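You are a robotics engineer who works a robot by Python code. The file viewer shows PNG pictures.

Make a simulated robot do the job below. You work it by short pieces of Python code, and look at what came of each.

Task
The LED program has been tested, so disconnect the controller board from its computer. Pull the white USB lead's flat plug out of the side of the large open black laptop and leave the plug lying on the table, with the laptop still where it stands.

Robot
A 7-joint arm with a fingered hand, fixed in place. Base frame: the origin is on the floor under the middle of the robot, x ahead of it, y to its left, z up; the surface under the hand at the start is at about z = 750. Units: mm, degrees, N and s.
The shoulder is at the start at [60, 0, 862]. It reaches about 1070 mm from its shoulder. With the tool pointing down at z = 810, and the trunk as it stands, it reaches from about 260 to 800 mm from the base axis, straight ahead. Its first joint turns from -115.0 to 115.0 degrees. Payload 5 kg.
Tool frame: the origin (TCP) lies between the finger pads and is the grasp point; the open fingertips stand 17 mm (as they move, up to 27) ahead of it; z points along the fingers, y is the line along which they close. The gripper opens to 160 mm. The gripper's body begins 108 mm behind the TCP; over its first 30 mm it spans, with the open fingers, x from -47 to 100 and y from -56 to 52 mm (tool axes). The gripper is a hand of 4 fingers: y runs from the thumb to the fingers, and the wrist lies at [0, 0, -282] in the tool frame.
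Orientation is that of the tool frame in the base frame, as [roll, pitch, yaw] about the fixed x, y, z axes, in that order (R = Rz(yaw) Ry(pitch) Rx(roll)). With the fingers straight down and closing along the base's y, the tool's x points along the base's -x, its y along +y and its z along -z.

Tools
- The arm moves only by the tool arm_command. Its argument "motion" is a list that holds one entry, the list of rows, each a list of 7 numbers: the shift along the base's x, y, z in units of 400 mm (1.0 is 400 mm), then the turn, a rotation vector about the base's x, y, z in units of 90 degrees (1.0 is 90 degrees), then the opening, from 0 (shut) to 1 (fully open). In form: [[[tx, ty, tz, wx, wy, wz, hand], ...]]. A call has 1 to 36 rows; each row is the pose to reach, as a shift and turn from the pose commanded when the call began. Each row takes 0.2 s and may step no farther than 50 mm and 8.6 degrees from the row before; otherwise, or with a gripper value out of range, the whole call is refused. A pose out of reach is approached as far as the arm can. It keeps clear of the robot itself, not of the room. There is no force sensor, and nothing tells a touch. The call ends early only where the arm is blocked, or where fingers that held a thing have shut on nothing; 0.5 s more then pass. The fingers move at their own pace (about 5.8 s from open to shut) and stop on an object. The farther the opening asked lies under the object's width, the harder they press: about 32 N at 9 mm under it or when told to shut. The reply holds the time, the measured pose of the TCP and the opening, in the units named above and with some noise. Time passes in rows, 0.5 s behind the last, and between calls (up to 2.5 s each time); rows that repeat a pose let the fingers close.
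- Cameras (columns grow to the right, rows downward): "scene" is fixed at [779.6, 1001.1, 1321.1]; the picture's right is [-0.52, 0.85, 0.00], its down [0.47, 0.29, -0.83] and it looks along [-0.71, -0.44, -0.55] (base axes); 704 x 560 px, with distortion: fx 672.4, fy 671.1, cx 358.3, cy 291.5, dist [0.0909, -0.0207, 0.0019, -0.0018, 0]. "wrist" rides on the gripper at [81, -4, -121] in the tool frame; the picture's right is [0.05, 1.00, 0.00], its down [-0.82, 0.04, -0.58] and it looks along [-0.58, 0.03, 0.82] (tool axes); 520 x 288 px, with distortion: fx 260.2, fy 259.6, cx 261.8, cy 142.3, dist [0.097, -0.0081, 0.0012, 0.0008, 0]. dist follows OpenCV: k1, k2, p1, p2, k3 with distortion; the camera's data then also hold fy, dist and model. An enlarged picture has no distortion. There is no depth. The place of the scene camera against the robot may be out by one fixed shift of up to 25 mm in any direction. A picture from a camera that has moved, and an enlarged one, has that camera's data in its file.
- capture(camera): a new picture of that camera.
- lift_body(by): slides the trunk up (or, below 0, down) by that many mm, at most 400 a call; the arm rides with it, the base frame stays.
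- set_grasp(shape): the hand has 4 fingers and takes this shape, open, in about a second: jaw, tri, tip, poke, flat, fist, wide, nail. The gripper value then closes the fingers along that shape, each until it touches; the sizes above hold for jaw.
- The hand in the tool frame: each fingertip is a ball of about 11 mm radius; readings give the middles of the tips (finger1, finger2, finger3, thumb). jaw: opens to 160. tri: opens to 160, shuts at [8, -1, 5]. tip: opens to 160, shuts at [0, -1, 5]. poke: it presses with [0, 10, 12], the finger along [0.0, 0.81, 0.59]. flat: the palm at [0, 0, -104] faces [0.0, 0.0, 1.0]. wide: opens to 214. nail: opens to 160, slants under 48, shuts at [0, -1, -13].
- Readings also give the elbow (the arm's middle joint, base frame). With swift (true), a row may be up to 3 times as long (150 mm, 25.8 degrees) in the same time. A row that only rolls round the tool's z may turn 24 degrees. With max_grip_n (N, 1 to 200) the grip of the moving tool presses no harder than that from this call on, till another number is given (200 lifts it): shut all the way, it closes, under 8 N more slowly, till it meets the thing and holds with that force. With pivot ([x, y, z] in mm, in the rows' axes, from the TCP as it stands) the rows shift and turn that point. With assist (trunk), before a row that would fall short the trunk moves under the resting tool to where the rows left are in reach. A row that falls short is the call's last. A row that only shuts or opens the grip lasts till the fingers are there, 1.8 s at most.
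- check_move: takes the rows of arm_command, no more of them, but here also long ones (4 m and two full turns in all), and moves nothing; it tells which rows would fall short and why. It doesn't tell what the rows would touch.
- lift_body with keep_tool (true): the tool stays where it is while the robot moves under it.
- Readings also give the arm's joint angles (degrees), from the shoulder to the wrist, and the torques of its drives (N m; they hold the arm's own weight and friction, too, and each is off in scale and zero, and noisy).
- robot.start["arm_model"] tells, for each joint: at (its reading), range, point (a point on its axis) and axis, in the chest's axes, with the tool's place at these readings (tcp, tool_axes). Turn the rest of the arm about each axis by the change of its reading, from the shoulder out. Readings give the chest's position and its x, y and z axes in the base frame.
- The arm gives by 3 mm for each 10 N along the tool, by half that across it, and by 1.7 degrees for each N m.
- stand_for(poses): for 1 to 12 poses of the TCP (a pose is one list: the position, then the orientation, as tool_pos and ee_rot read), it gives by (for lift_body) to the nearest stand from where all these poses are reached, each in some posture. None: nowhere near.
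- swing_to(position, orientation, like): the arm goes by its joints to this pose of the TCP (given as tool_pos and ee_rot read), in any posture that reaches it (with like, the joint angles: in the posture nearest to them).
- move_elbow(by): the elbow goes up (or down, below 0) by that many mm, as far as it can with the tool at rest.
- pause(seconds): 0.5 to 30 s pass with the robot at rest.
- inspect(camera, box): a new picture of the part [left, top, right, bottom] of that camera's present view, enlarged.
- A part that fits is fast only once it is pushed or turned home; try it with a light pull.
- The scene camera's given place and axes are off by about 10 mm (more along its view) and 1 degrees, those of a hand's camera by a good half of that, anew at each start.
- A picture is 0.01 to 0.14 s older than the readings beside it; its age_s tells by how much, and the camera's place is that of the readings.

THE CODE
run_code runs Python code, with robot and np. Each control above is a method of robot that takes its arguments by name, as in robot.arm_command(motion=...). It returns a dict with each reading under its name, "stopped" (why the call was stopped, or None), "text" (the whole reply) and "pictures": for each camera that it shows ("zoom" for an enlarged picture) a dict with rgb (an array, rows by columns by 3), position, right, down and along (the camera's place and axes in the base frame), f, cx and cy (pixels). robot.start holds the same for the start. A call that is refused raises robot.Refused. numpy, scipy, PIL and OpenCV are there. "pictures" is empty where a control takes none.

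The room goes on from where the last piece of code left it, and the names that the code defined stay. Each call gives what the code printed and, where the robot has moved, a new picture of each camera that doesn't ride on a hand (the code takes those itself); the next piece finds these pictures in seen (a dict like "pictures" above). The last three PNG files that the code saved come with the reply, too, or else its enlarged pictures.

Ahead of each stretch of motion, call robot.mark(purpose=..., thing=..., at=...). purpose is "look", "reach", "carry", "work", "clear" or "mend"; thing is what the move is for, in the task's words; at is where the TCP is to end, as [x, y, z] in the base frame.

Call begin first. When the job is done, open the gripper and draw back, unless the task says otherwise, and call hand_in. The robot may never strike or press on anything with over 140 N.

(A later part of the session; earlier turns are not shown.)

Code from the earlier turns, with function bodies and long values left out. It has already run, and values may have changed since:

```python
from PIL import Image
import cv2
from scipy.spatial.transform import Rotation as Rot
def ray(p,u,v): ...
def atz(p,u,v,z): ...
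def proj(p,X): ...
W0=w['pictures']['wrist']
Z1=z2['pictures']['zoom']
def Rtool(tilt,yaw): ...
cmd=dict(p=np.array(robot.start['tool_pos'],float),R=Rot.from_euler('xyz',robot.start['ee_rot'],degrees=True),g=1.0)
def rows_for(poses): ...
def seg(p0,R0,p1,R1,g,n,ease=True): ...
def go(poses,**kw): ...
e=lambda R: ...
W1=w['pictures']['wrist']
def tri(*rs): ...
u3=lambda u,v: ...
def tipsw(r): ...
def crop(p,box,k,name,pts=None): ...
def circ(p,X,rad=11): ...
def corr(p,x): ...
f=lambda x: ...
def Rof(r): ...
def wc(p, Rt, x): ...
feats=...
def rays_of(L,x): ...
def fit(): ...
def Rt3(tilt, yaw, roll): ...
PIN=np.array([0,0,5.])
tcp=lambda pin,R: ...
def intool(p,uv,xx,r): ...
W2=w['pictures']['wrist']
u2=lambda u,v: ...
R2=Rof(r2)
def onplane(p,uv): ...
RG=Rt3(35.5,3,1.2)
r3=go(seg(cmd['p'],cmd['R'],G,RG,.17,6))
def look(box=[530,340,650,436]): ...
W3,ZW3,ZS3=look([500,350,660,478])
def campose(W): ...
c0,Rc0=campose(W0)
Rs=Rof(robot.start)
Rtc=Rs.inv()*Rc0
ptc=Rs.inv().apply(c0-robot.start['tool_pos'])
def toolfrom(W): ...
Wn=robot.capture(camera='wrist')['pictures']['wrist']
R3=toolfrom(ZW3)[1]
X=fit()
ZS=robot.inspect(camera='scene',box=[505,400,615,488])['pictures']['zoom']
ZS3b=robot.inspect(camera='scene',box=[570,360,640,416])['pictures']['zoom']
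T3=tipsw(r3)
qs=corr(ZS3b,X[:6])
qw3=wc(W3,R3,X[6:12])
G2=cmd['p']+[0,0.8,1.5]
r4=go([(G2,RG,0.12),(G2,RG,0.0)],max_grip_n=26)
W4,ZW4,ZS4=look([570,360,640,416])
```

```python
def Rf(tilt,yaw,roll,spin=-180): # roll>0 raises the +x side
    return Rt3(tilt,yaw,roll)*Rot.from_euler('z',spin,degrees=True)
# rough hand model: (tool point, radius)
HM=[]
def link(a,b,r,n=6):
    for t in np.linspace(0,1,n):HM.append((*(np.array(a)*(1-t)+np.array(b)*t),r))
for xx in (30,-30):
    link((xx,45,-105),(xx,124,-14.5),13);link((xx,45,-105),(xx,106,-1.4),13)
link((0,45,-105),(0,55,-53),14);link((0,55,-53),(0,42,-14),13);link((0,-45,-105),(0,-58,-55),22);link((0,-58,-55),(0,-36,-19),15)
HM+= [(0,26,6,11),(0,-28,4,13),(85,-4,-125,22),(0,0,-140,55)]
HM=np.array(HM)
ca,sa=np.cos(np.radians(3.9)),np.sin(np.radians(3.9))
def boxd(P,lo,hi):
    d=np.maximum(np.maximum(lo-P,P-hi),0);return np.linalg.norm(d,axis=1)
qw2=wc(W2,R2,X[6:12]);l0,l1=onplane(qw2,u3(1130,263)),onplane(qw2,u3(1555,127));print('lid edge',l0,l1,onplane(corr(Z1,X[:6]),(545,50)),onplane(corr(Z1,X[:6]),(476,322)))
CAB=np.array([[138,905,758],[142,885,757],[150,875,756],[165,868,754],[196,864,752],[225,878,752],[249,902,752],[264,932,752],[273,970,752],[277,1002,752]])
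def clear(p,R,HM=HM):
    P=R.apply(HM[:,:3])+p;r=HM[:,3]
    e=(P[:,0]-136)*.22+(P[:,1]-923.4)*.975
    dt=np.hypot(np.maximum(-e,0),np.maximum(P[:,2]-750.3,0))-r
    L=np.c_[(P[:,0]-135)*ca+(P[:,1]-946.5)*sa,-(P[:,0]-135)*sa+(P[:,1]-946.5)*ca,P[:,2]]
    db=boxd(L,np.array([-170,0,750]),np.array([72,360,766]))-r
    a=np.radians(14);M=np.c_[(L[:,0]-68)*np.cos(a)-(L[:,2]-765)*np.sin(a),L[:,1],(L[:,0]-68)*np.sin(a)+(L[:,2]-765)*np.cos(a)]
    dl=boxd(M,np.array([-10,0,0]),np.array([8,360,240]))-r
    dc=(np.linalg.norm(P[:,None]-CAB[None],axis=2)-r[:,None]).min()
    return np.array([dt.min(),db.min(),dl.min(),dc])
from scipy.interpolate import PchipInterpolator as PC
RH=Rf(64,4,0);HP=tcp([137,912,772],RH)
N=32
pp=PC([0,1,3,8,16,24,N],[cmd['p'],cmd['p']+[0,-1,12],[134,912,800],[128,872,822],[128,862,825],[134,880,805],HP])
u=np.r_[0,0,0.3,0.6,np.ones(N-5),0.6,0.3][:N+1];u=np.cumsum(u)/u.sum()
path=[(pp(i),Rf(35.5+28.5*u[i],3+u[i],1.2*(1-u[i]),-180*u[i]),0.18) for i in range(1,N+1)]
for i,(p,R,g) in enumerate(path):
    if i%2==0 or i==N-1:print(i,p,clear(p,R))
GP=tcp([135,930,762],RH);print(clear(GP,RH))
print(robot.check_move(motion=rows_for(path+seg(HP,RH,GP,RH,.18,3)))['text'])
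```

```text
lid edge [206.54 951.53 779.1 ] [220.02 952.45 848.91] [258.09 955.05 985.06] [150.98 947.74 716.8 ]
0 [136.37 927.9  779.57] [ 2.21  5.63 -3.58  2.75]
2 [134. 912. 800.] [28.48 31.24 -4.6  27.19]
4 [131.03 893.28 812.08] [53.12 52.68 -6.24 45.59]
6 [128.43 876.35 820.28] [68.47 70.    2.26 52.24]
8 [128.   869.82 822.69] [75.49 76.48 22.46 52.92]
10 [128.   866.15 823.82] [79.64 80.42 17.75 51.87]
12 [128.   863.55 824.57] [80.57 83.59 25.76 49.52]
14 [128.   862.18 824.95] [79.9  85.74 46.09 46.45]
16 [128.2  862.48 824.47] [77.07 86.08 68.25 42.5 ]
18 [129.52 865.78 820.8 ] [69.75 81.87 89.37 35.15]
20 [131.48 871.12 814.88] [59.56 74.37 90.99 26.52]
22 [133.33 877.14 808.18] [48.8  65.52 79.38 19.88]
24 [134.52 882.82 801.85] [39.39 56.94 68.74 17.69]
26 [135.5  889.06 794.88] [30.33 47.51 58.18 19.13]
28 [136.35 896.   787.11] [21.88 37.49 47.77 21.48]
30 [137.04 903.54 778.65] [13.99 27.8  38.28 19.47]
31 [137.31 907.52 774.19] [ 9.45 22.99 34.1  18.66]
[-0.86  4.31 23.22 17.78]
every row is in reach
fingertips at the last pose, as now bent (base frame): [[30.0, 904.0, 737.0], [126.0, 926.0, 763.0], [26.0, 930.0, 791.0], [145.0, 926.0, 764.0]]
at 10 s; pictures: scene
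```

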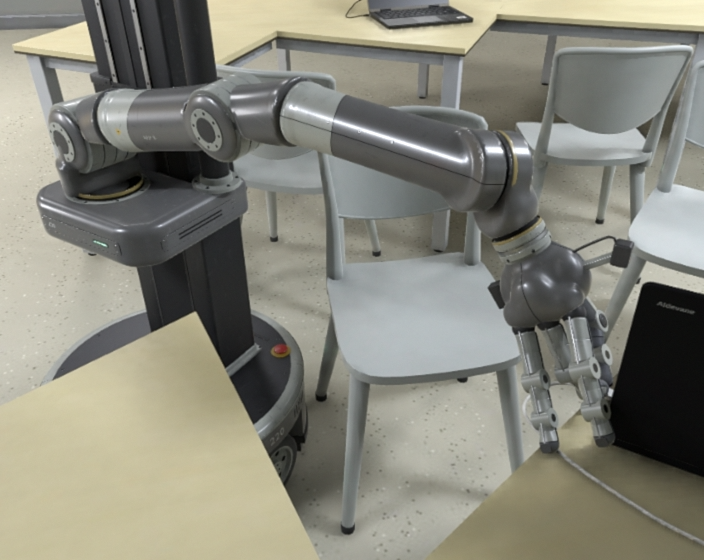

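```python
N=31
pp=PC([0,1,2,4,8,15,23,N],[cmd['p'],cmd['p']+[2,-7,8],cmd['p']+[3,-20,17],[136,878,802],[126,850,818],[126,850,822],[133,876,805],HP])
u=np.r_[0,0,0,0.3,0.7,np.ones(N-6),0.6,0.3];u=np.cumsum(u)/u.sum();assert len(u)==N+1
path=[(pp(i),Rf(35.5+28.5*u[i],3+u[i],1.2*(1-u[i]),-180*u[i]),0.18) for i in range(1,N+1)]
C=np.array([clear(p,R) for p,R,g in path]);print(C[:12],C.min(0))
print(max((path[i+1][1]*path[i][1].inv()).magnitude() for i in range(N-1))*57.3)
print(clear(np.array(r4['tool_pos']),Rof(r4)))
print(robot.check_move(motion=rows_for(path+seg(HP,RH,GP,RH,.18,3)))['text'])
```

```text
[[-1.79  9.75  3.03 -2.98]
 [ 9.08 25.02 13.16  9.57]
 [25.58 44.27 19.71 23.98]
 [40.22 60.17 24.31 35.19]
 [51.53 70.23 24.92 40.65]
 [63.   79.23 25.73 46.93]
 [73.38 85.71 27.46 52.81]
 [79.51 88.29 26.72 56.88]
 [81.16 88.56 29.82 59.63]
 [82.86 88.98 38.36 60.69]
 [84.56 89.51 35.29 59.23]
 [86.18 90.1  32.33 57.61]] [-1.79  9.75  3.03 -2.98]
6.778286335807951
[-2.21  3.69 -1.96 -1.35]
every row is in reach
fingertips at the last pose, as now bent (base frame): [[30.0, 904.0, 737.0], [126.0, 926.0, 763.0], [26.0, 930.0, 791.0], [145.0, 926.0, 764.0]]
at 10 s; pictures: scene
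```

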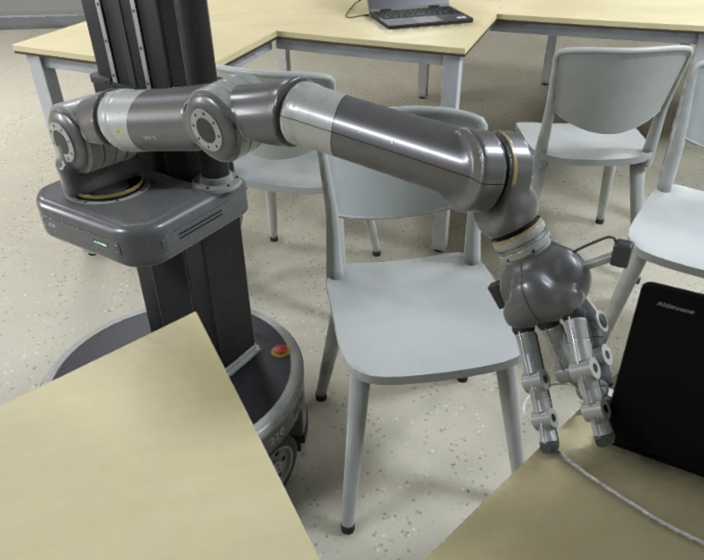

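```python
path[0]=(cmd['p']+[3,-6,11],path[0][1],0.18);path[1]=(cmd['p']+[3,-19,19],path[1][1],0.18)
robot.mark(purpose='mend',thing="white USB lead's flat plug",at=[float(a) for a in HP])
r5=go(path)
W5,ZW5,ZS5=look([555,345,645,417]);print(HP,tipsw(r5),toolfrom(W5)[0])
```

```text
clock: 16.5
tool_pos: [137.3, 907.7, 774.1]
ee_rot: [-179.5, 63.8, -85.5]
finger_gap: 28.0
shape: tip
fingertips: [[29.5, 124.4, -14.6], [0.5, 25.2, 6.1], [-29.9, 125.6, -15.0], [-0.2, -27.0, 4.1]]
joint angles: [-80.9, 48.4, 1.5, 76.3, -49.6, -15.0, -40.2]
joint torques: [-1.4, -32.21, 2.37, -17.4, 0.55, -1.5, 0.24]
elbow: [111.5, 312.0, 1090.5]
joints allow a turn about the tool's z of: [360.0, -110.0]
trunk travel left (down, up): [-471.0, 519.0]
chest position: [-0.3, -0.2, 860.9]
chest axes: [[1.0, 0.0, 0.0], [0.0, 1.0, -0.0004], [0.0, 0.0004, 1.0]]
stopped None
[137.31 907.52 774.19] [[ 15.13 872.86 753.6 ]
 [111.8  911.16 770.86]
 [ 11.9  898.56 807.07]
 [163.97 913.37 772.57]] [137.72 909.04 776.19]
at 16 s; pictures: scene, w1.png, a.png, b.png
```

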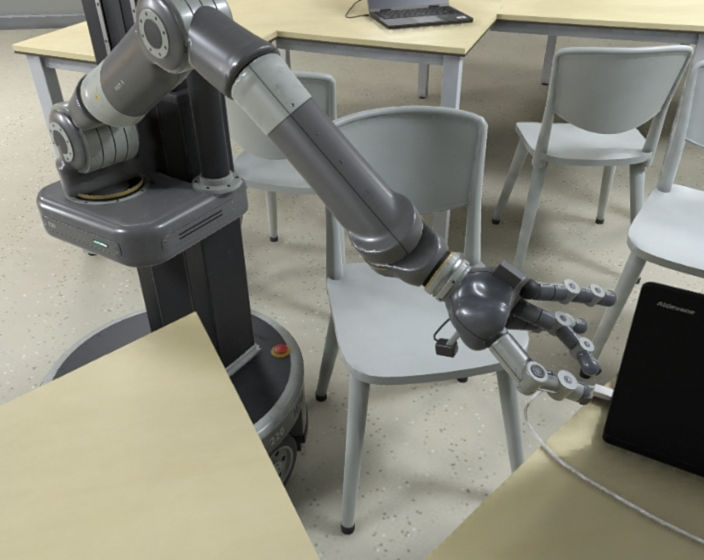

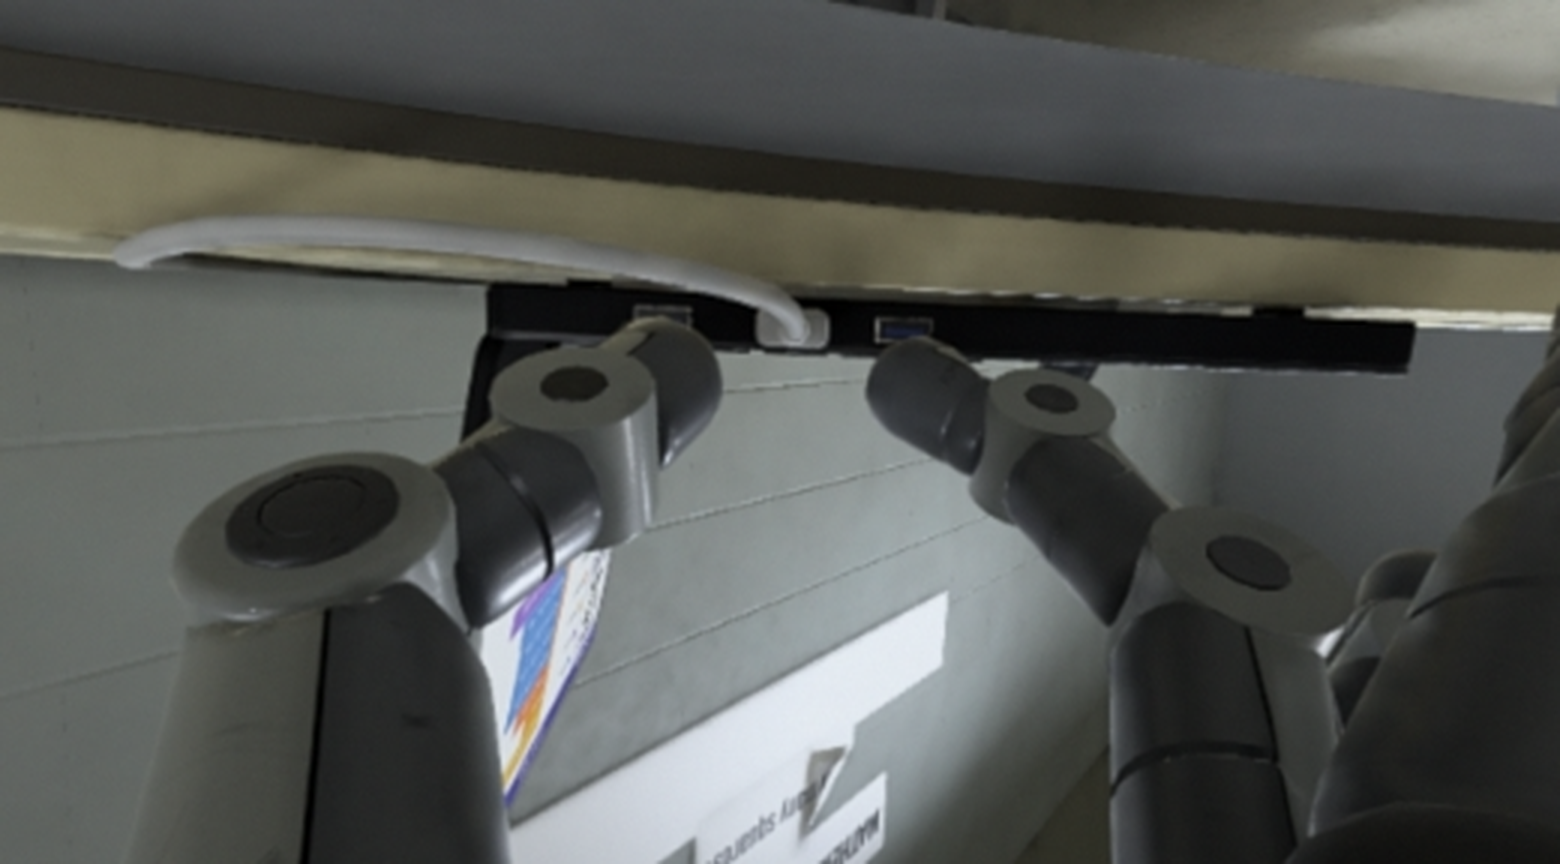

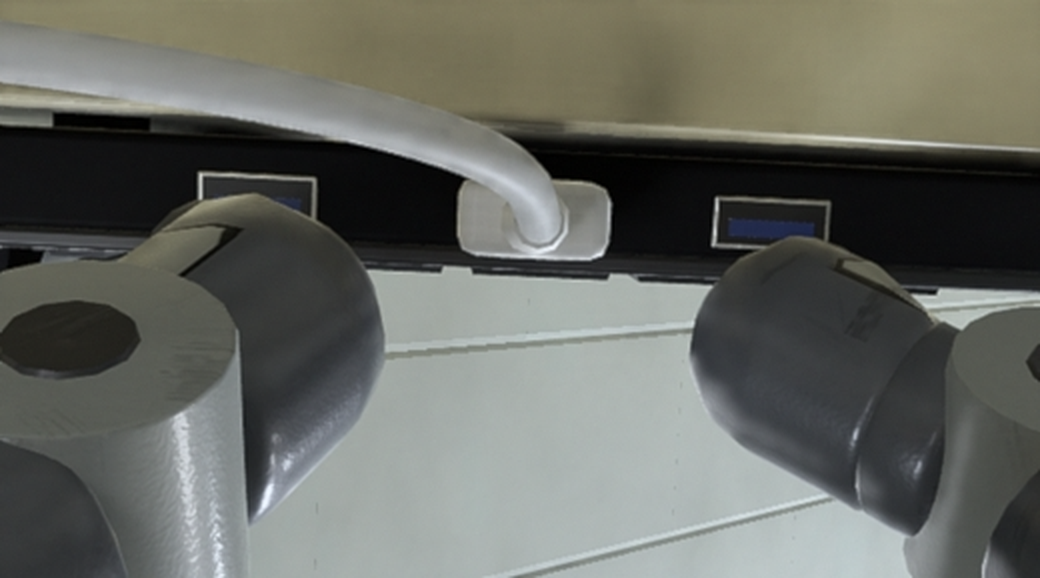

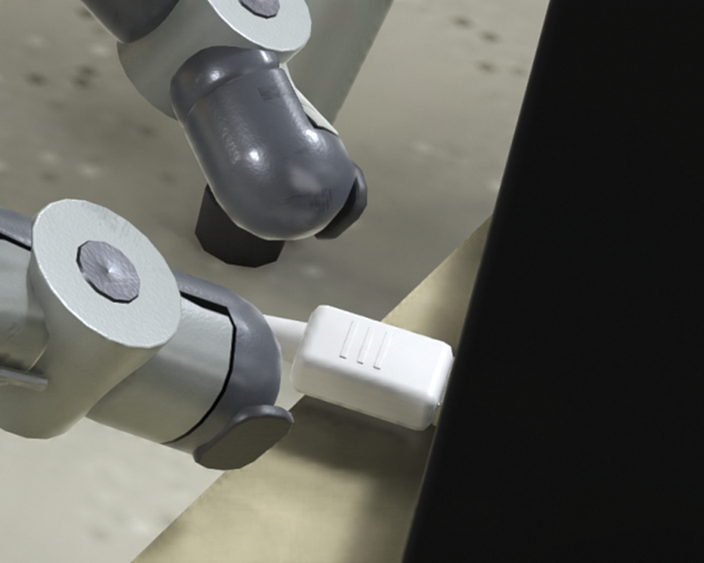

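```python
RG=Rf(64,3.7,2);GP=tcp([135.7,930.5,762.6],RG)
robot.mark(purpose='reach',thing="white USB lead's flat plug",at=[float(a) for a in GP])
r6=go(seg(cmd['p'],cmd['R'],GP,RG,.145,5))
W6,ZW6,ZS6=look([555,355,645,427]);print(GP,tipsw(r6),toolfrom(W6)[0])
```

```text
clock: 17.9
tool_pos: [136.1, 925.5, 764.9]
ee_rot: [-175.6, 64.1, -82.2]
finger_gap: 23.2
shape: tip
fingertips: [[29.5, 124.4, -14.6], [0.1, 22.0, 6.0], [-29.9, 125.6, -15.0], [-0.2, -23.4, 3.6]]
joint angles: [-82.7, 51.7, -0.1, 71.7, -48.8, -13.5, -41.5]
joint torques: [-1.4, -31.37, 1.42, -15.39, 0.51, -1.38, 0.29]
elbow: [101.3, 328.3, 1070.7]
joints allow a turn about the tool's z of: [360.0, -110.0]
trunk travel left (down, up): [-471.0, 519.0]
chest position: [-0.3, -0.3, 861.0]
chest axes: [[1.0, 0.0, 0.0], [0.0, 1.0, -0.0002], [0.0, 0.0002, 1.0]]
stopped None
[135.91 926.01 764.79] [[ 14.47 891.28 740.55]
 [113.89 929.38 761.46]
 [  9.77 916.55 794.12]
 [159.26 930.39 764.3 ]] [135.47 927.4  765.64]
at 18 s; pictures: scene, w1.png, a.png, b.png
```

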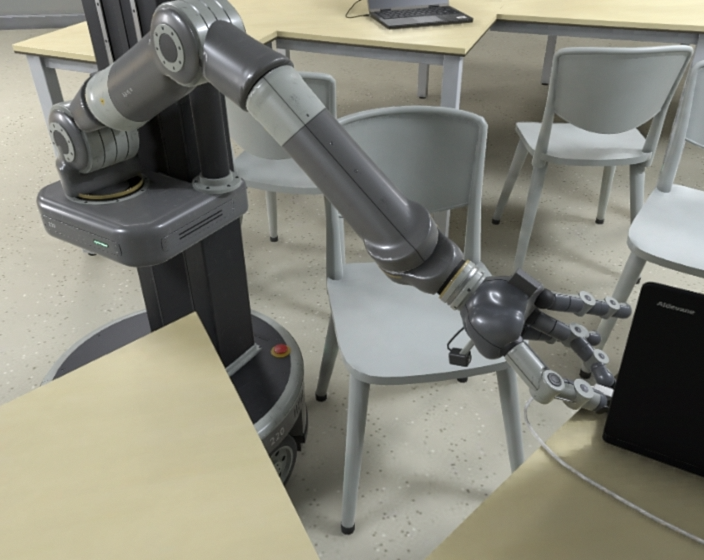

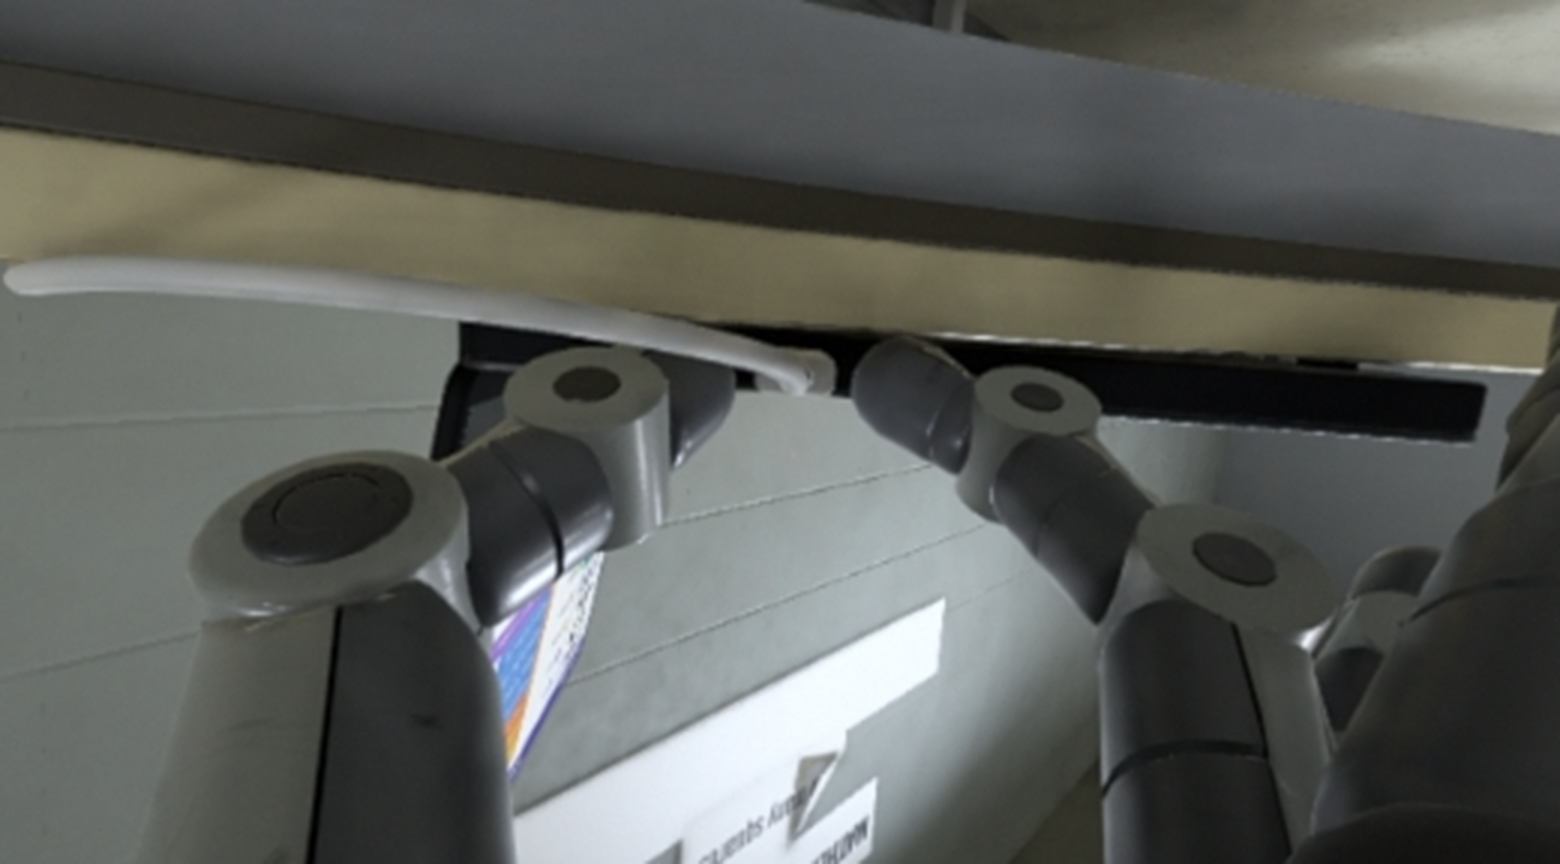

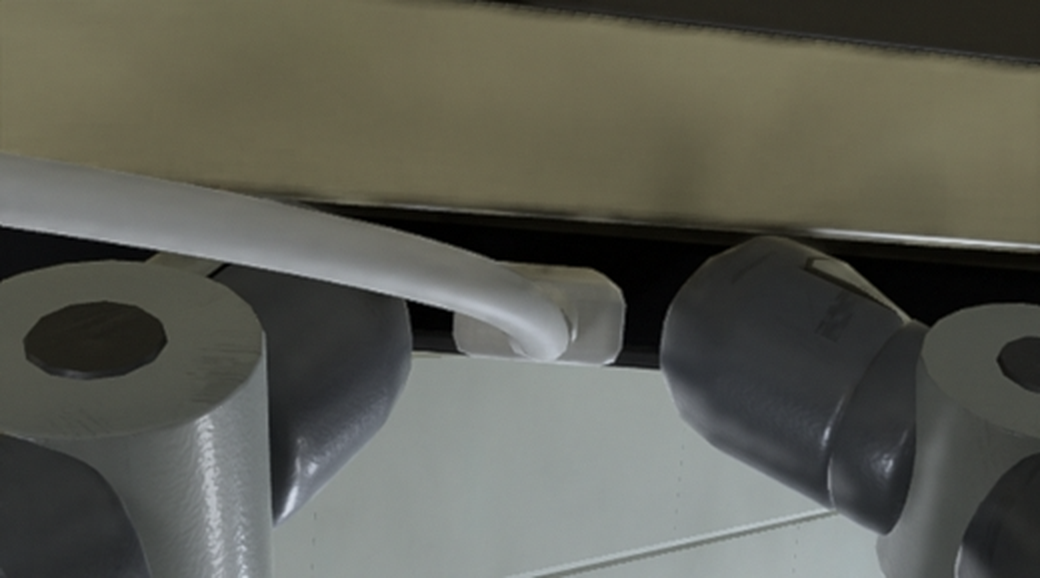

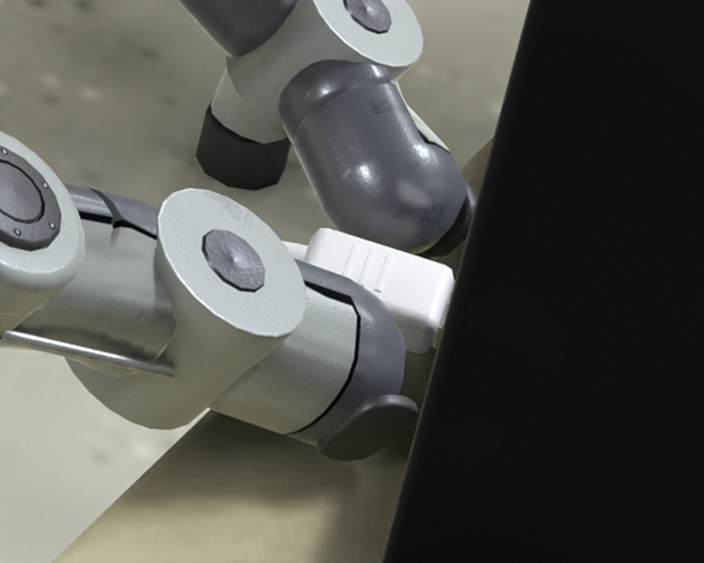

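```python
G2=cmd['p']+[0,0.3,-1.8]
robot.mark(purpose='reach',thing="white USB lead's flat plug",at=[float(a) for a in G2])
r7=go([(G2,RG,0.0),(G2,RG,0.0)],max_grip_n=18)
W7,ZW7,ZS7=look([555,355,645,427]);print(G2,tipsw(r7),toolfrom(W7)[0])
```

```text
clock: 18.8
tool_pos: [135.9, 925.5, 763.8]
ee_rot: [-174.9, 63.9, -81.6]
finger_gap: 7.9
shape: tip
fingertips: [[29.5, 124.4, -14.6], [-0.3, 17.3, 7.0], [-29.9, 125.6, -15.0], [0.0, -18.4, 5.6]]
joint angles: [-82.6, 51.8, 0.0, 71.5, -49.4, -13.2, -41.5]
joint torques: [-1.28, -29.0, 1.73, -13.43, 0.42, -0.97, 0.27]
elbow: [100.4, 326.1, 1069.5]
joints allow a turn about the tool's z of: [360.0, -110.0]
trunk travel left (down, up): [-471.0, 519.0]
chest position: [-0.3, -0.6, 861.0]
chest axes: [[1.0, -0.0001, 0.0], [0.0001, 1.0, 0.0002], [0.0, -0.0002, 1.0]]
stopped None
[135.91 926.31 762.99] [[ 14.39 891.28 738.84]
 [118.33 930.76 760.33]
 [  9.39 916.69 792.31]
 [154.01 931.75 762.07]] [137.   928.   767.14]
at 19 s; pictures: scene, w1.png, a.png, b.png
```

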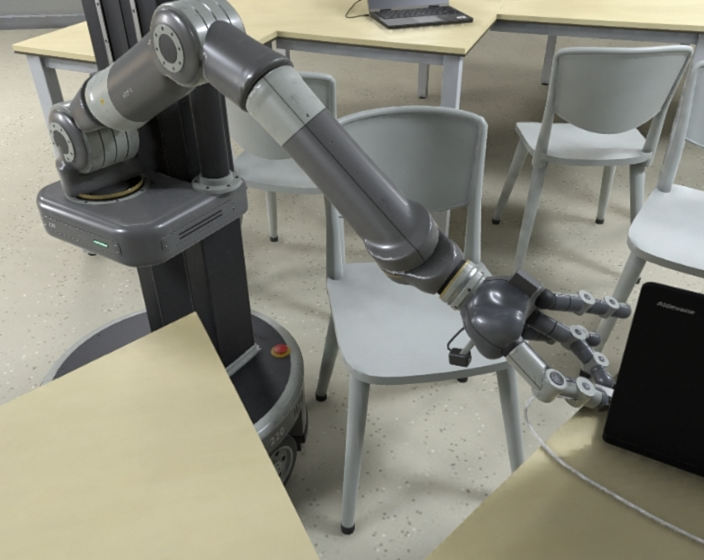

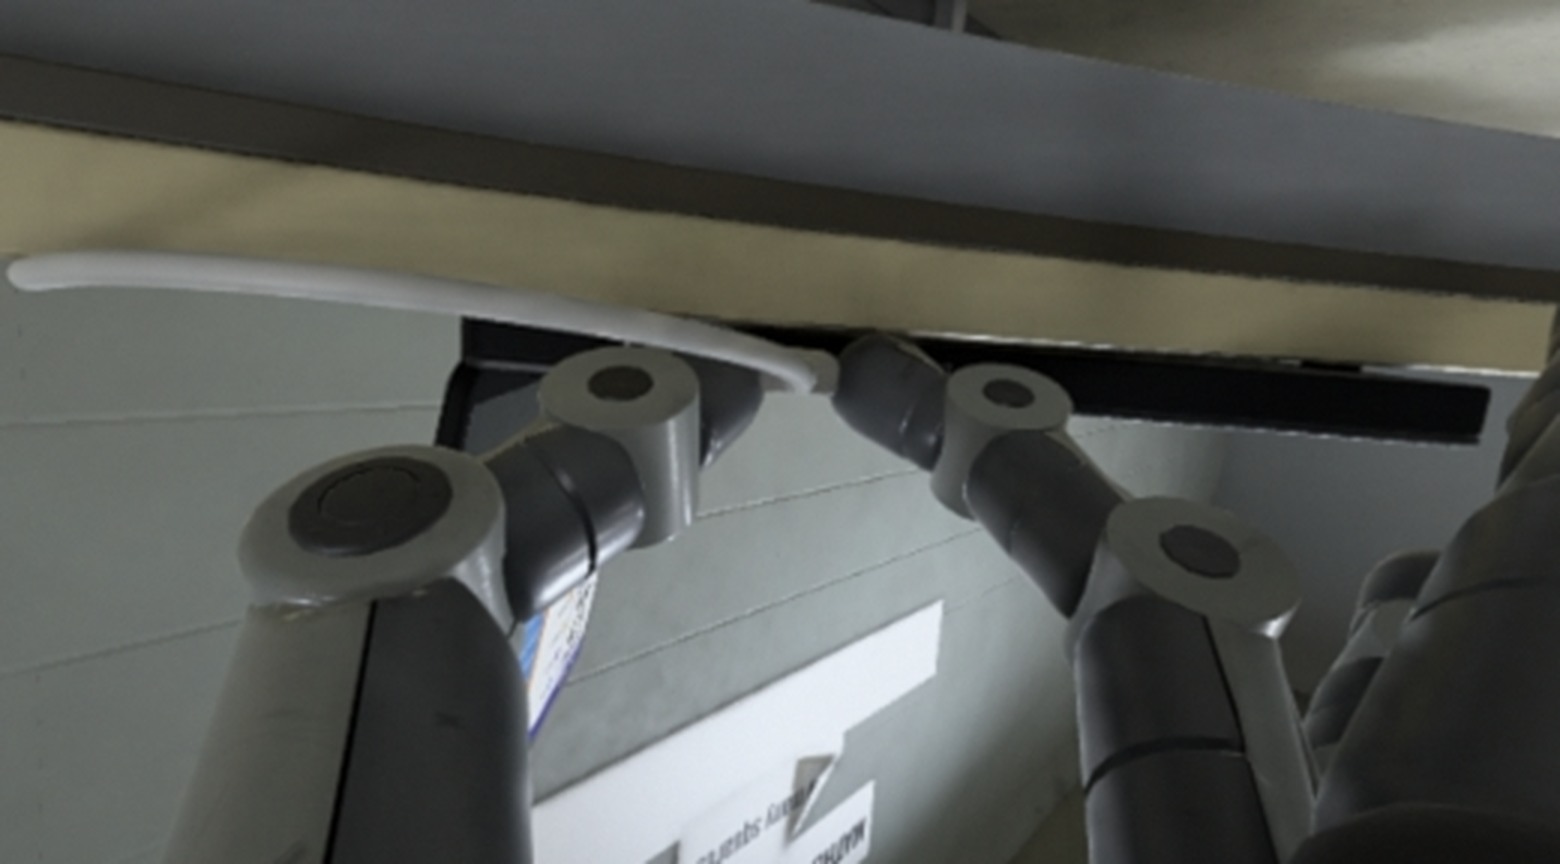

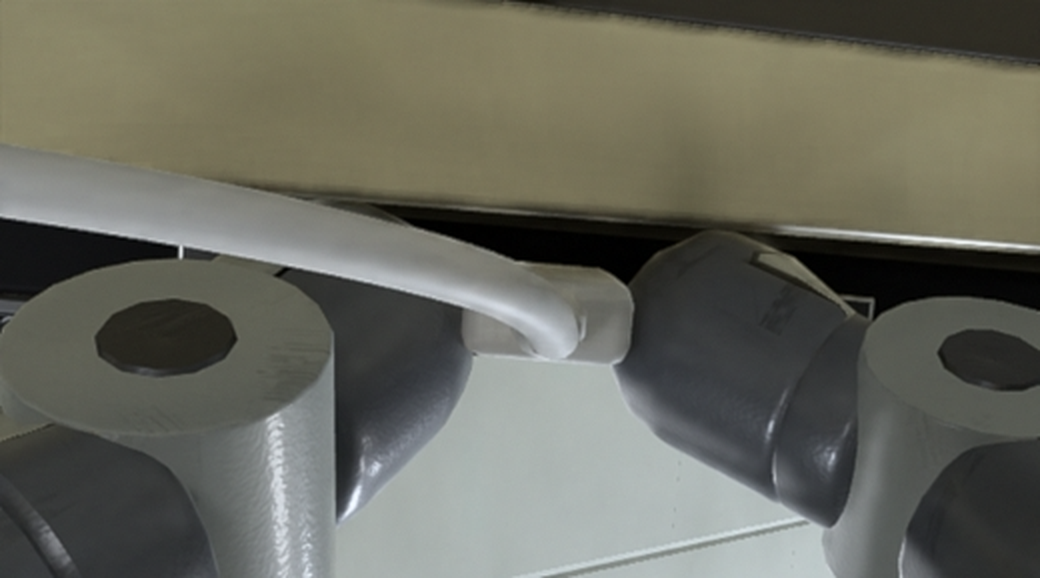

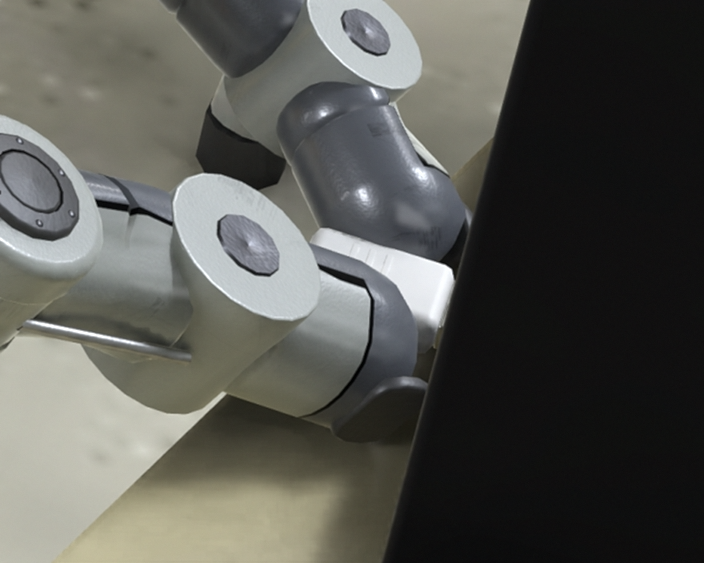

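```python
ax=np.array([sa,-ca,0]);P0=cmd['p'].copy()
path=[(P0+ax*d+[0,0,dz],RG,0.0) for d,dz in [(1.5,.6),(3.5,1.2),(6,1.6),(9,1.8),(12,1.8),(15,1.8),(18,2),(21,2.2),(23,2.4)]]
robot.mark(purpose='work',thing="white USB lead's flat plug",at=[float(a) for a in path[-1][0]])
r8=go(path)
W8,ZW8,ZS8=look([545,350,635,422]);print(cmd['p'],tipsw(r8))
```

```text
clock: 21.0
tool_pos: [137.5, 903.8, 765.0]
ee_rot: [-175.0, 63.7, -81.7]
finger_gap: 10.6
shape: tip
fingertips: [[30.4, 93.8, 5.5], [-0.1, 16.5, 5.5], [-30.0, 93.5, 4.7], [-0.2, -16.8, 3.8]]
joint angles: [-84.5, 48.6, -3.7, 77.5, -43.4, -16.8, -43.8]
joint torques: [-0.88, -31.87, 1.77, -17.65, 0.46, -1.53, 0.37]
elbow: [91.8, 314.5, 1088.3]
joints allow a turn about the tool's z of: [360.0, -90.0]
trunk travel left (down, up): [-471.0, 519.0]
chest position: [-0.3, -0.2, 860.9]
chest axes: [[1.0, 0.0, 0.0], [0.0, 1.0, -0.0003], [0.0, 0.0003, 1.0]]
stopped None
[137.48 903.36 765.39] [[ 45.69 889.16 731.7 ]
 [120.81 907.68 762.02]
 [ 42.16 914.95 786.21]
 [154.08 908.41 764.15]]
at 21 s; pictures: scene, w1.png, a.png, b.png
```

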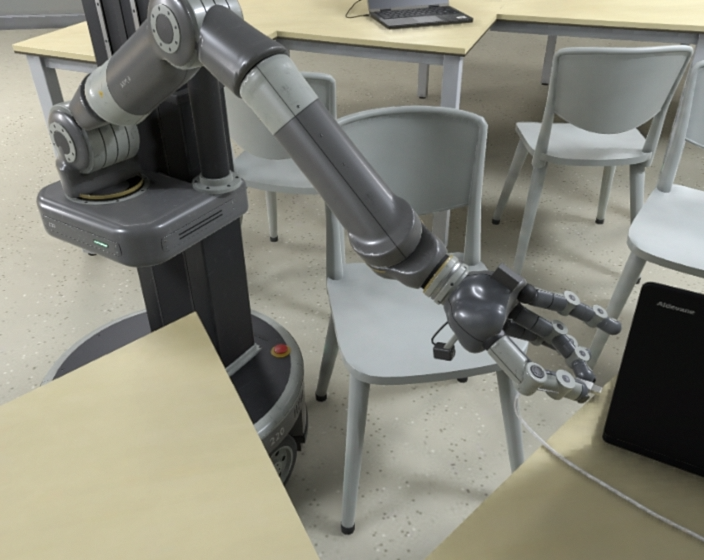

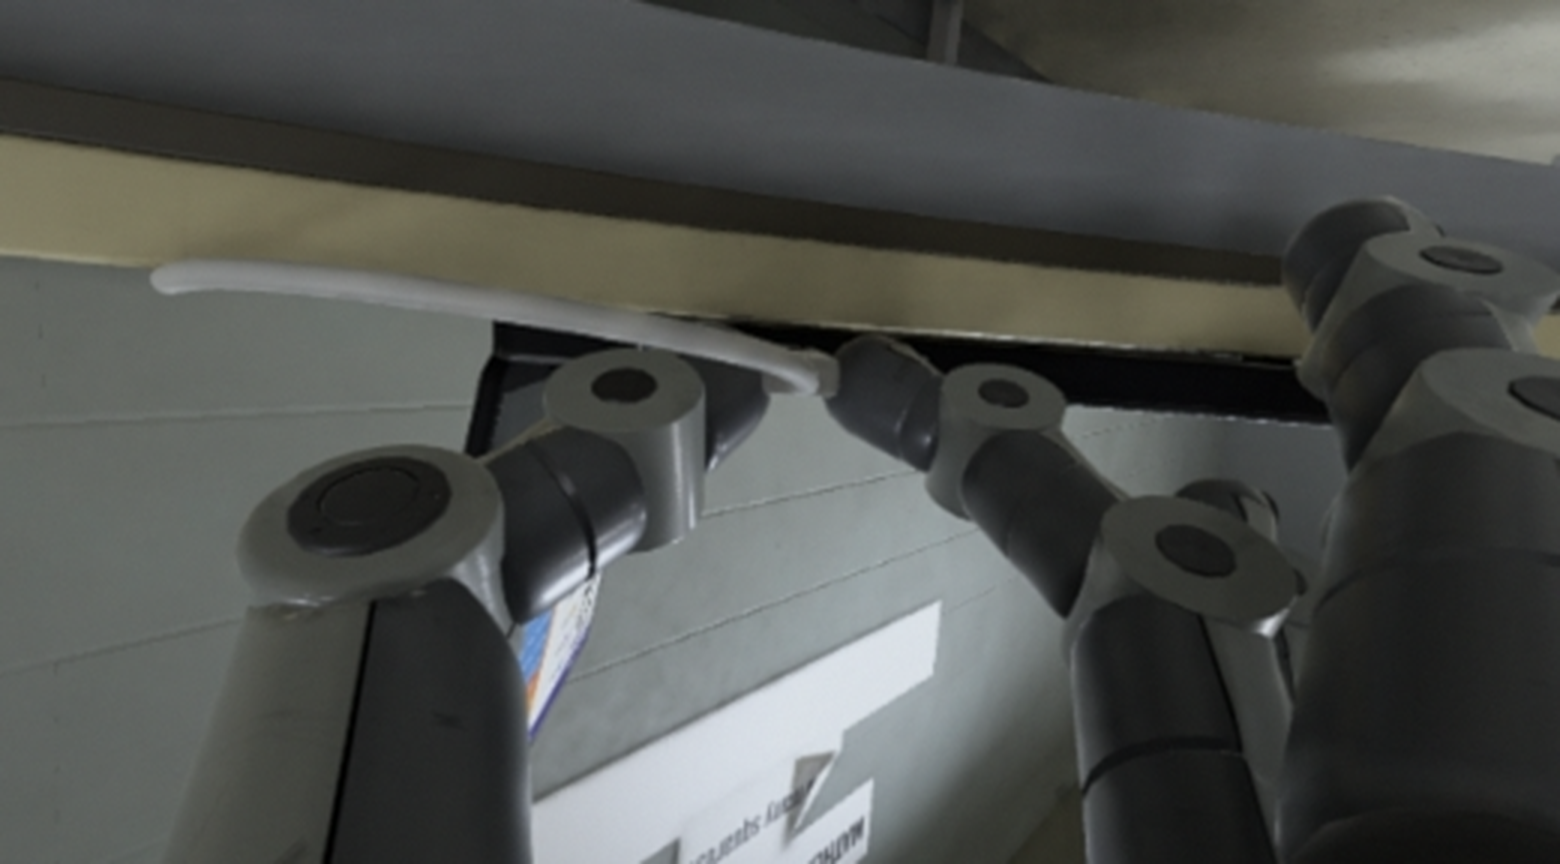

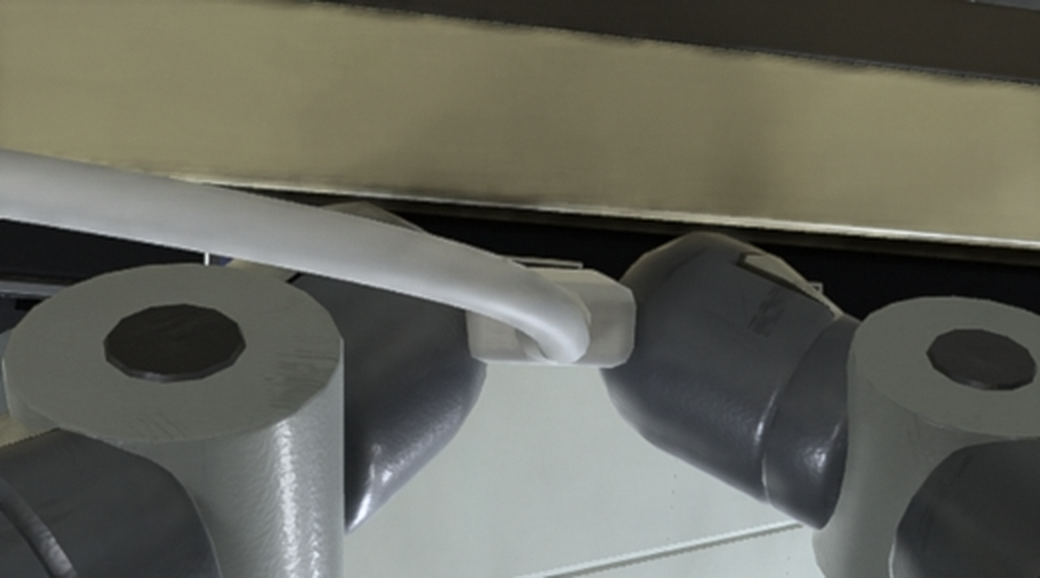

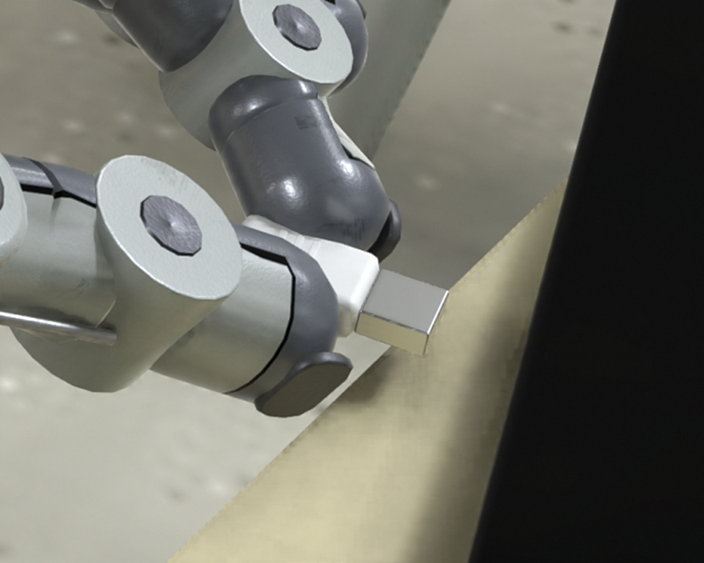

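```python
W9=robot.capture(camera='wrist')['pictures']['wrist'];Image.fromarray(W9['rgb']).resize((1560,864),Image.LANCZOS).save('w1.png')
Z9=robot.inspect(camera='scene',box=[404,260,704,560])['pictures']['zoom']
q9=corr(Z9,X[:6]);a=Z9['rgb'].copy();a=cv2.resize(a,None,fx=2,fy=2,interpolation=cv2.INTER_CUBIC)
for xx in range(200,451,50):
    for yy in range(850,1101,50):
        u_,v_=proj(q9,[xx,yy,750.5])[0]*2;cv2.circle(a,(int(u_),int(v_)),3,(255,0,0),-1);cv2.putText(a,f'{xx},{yy}',(int(u_)+4,int(v_)),0,.4,(200,0,0),1)
Image.fromarray(a).save('a.png')
print(robot.check_move(motion=[[[0,0,0.001,0,0,0,0]]])['text'])
```

```text
every row is in reach
fingertips at the last pose, as now bent (base frame): [[44.0, 888.0, 733.0], [121.0, 907.0, 762.0], [41.0, 914.0, 787.0], [154.0, 908.0, 764.0]]
at 21 s; pictures: scene, w1.png, a.png
```

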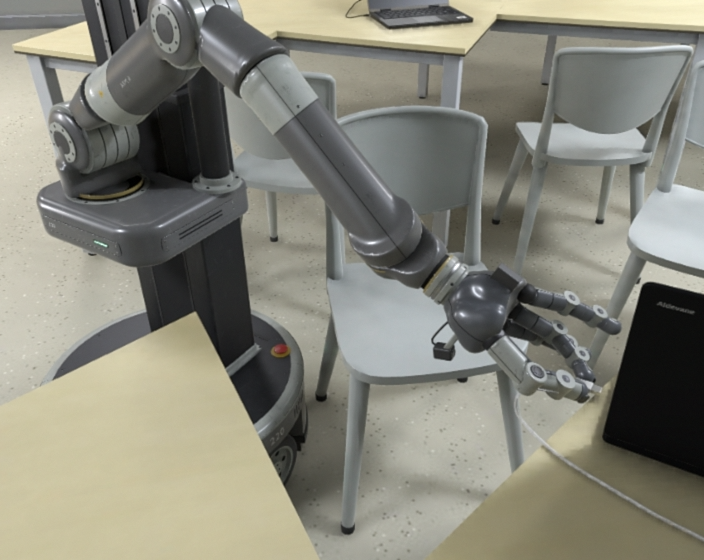

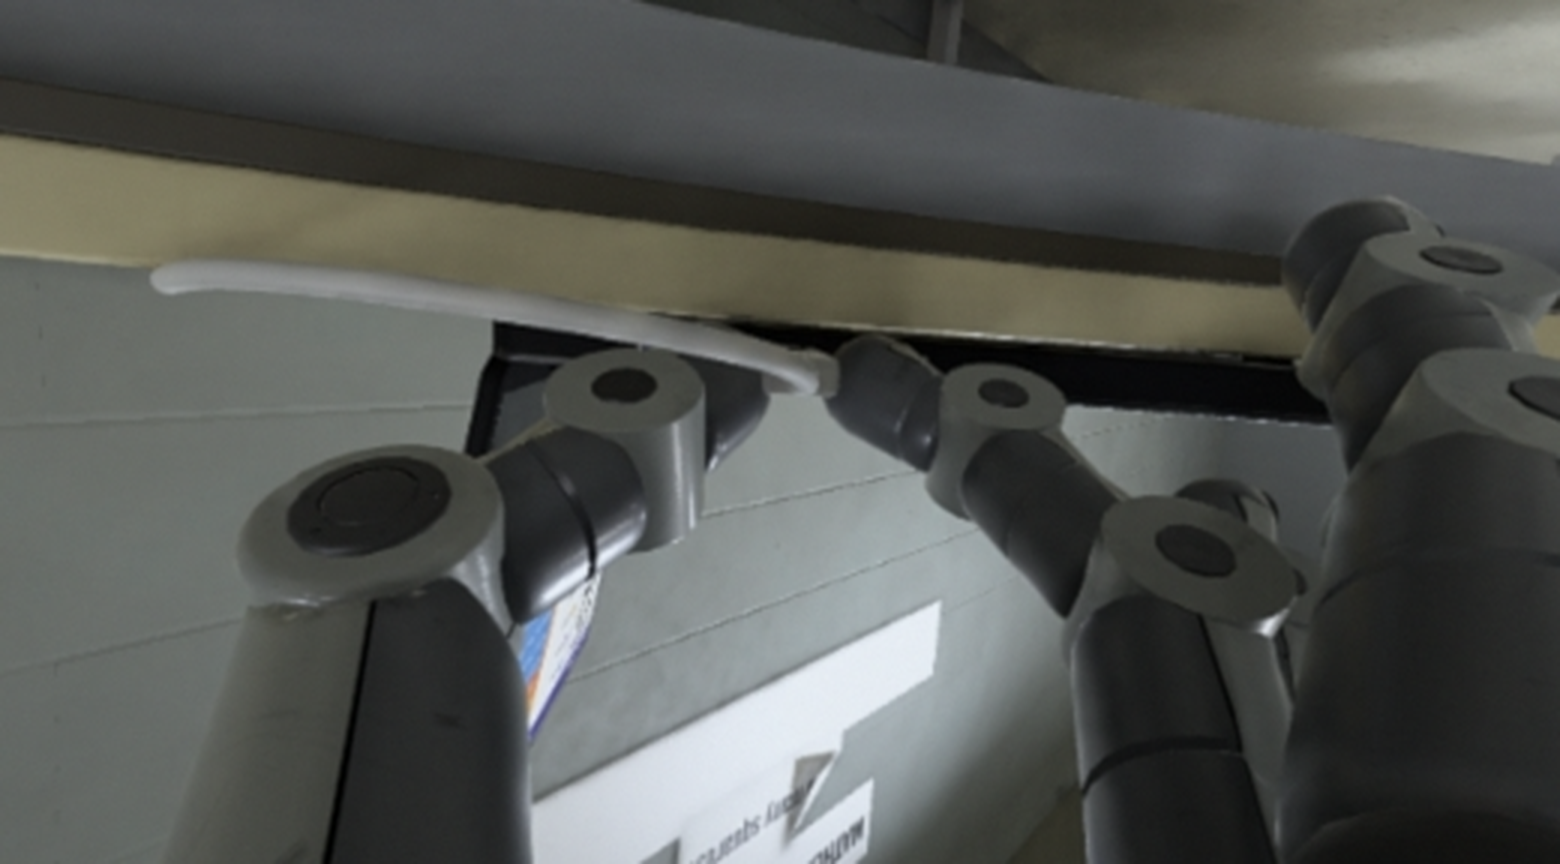

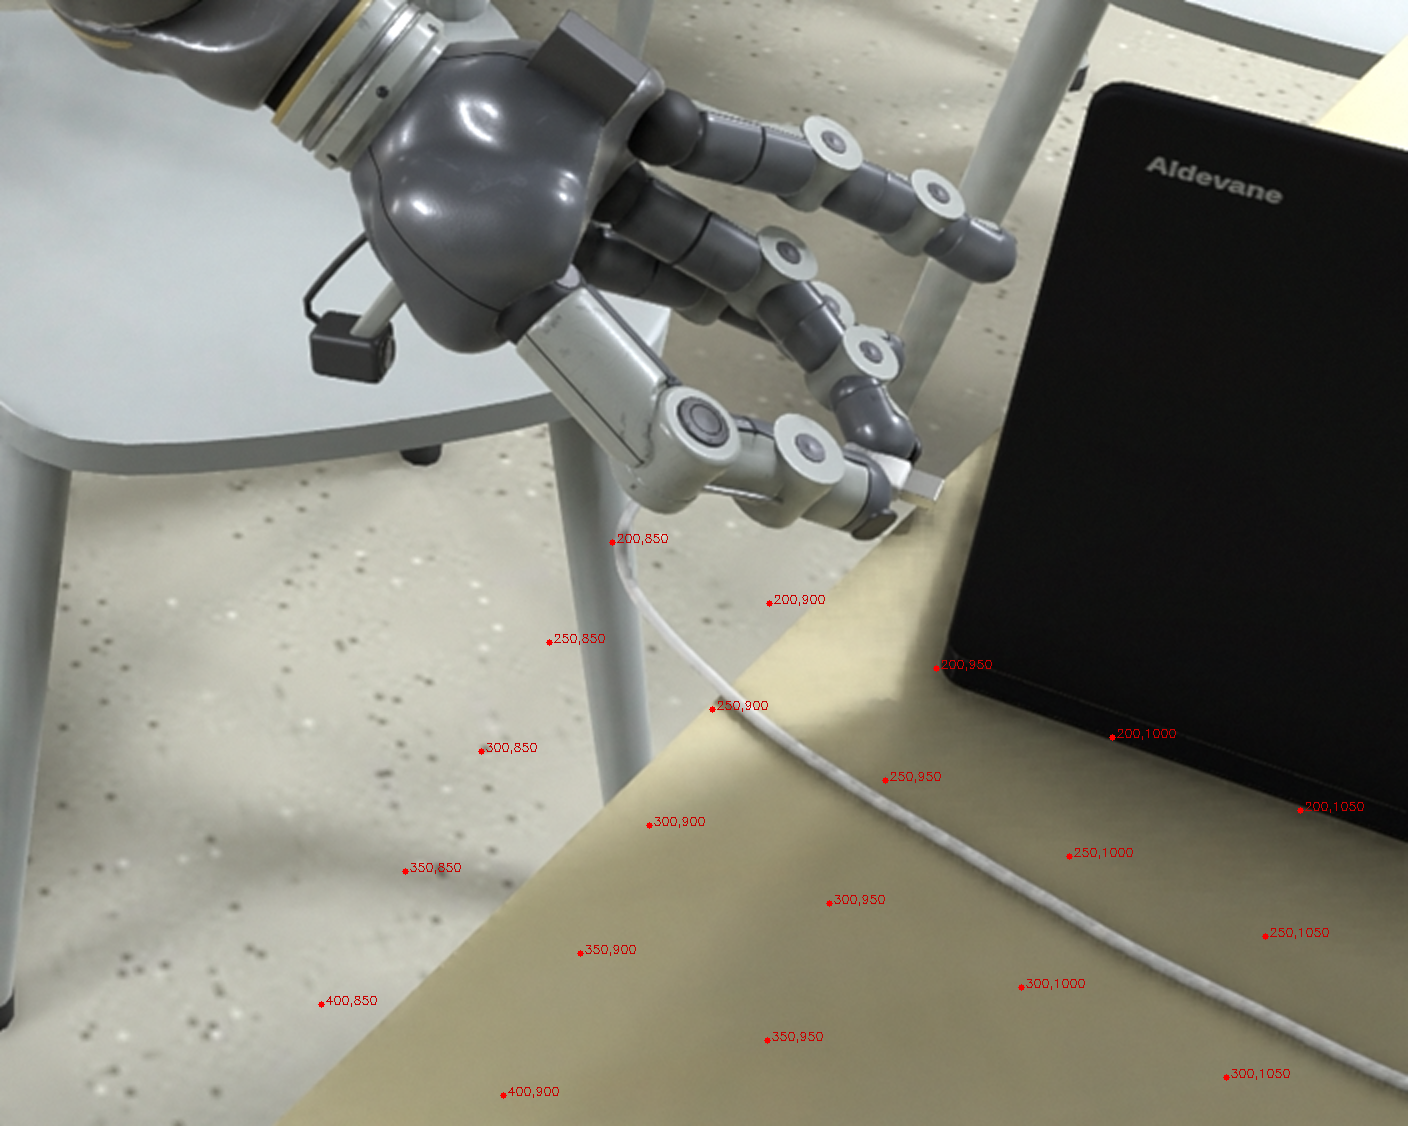

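```python
HM=[]
for xx in (30,-30): link((xx,45,-105),(xx,94,5),11.5)
link((0,45,-105),(0,50,-53),13);link((0,50,-53),(0,36,-13),12);link((0,-45,-105),(0,-54,-55),20);link((0,-54,-55),(0,-30,-19),15)
HM+= [(0,16.5,5.5,10.5),(0,-17,4,12.5),(85,-4,-125,22),(0,0,-140,55)]
HMc=np.array(HM)
for xx in (30,-30): link((xx,45,-105),(xx,124,-15),11.5);link((xx,45,-105),(xx,108,-2),11.5)
HMo=np.array(HM)
N=17
pin0=cmd['p']+cmd['R'].apply(PIN)
kn=[0,2,6,11,14,N]
pp=PC(kn,[pin0,pin0+[10,-1,6],[190,904,779],[300,908,780],[348,924,778],[362,940,773]])
aa=PC([0,1,7,N],[[64,3.7,2],[63.5,3.7,1],[58,2,-12],[56,-4,-13]])
path=[(tcp(pp(i),Rf(*aa(i))),Rf(*aa(i)),0.0) for i in range(1,N+1)]
for p,R,g in path:print(p,clear(p,R,HMc))
RP=path[-1][1];PP=tcp([362,940,767],RP);print(clear(PP,RP,HMc),clear(PP,RP,HMo))
print(robot.check_move(motion=rows_for(path+[(PP,RP,0)]))['text'])
```

```text
[141.65 902.92 768.54] [ 7.26 24.74 42.69  4.84]
[147.58 902.42 771.49] [ 8.95 29.   39.68  2.89]
[155.37 901.7  774.56] [10.62 30.58 36.74  4.45]
[165.31 900.81 777.72] [12.32 32.59 34.54 11.01]
[177.17 900.06 780.27] [13.51 34.58 33.83 20.86]
[190.68 899.76 781.56] [13.68 36.03 34.94 19.3 ]
[208.3  899.96 781.94] [13.53 38.57 36.46 22.18]
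[230.85 900.49 782.24] [13.76 39.69 36.61  8.2 ]
[255.59 901.33 782.47] [13.92 47.87 37.75 12.8 ]
[279.77 902.45 782.61] [14.   49.65 21.25 22.55]
[300.61 903.82 782.67] [14.01 48.96 16.05 23.88]
[319.54 907.44 782.38] [13.68 46.81 13.31 18.65]
[336.94 913.64 781.64] [12.9  47.28 17.85 14.09]
[348.49 919.83 780.71] [11.94 48.96 25.58 12.72]
[355.29 925.16 779.48] [10.69 49.92 31.65 15.8 ]
[360.37 930.49 777.77] [ 8.97 50.66 37.33 10.31]
[362.34 935.82 775.72] [ 6.92 49.54 40.51  6.52]
[ 0.92 49.41 41.96  0.57] [ 0.92 37.44 10.7   0.57]
every row is in reach
fingertips at the last pose, as now bent (base frame): [[262.0, 930.0, 764.0], [346.0, 942.0, 770.0], [277.0, 962.0, 812.0], [378.0, 938.0, 763.0]]
at 21 s; pictures: scene
```

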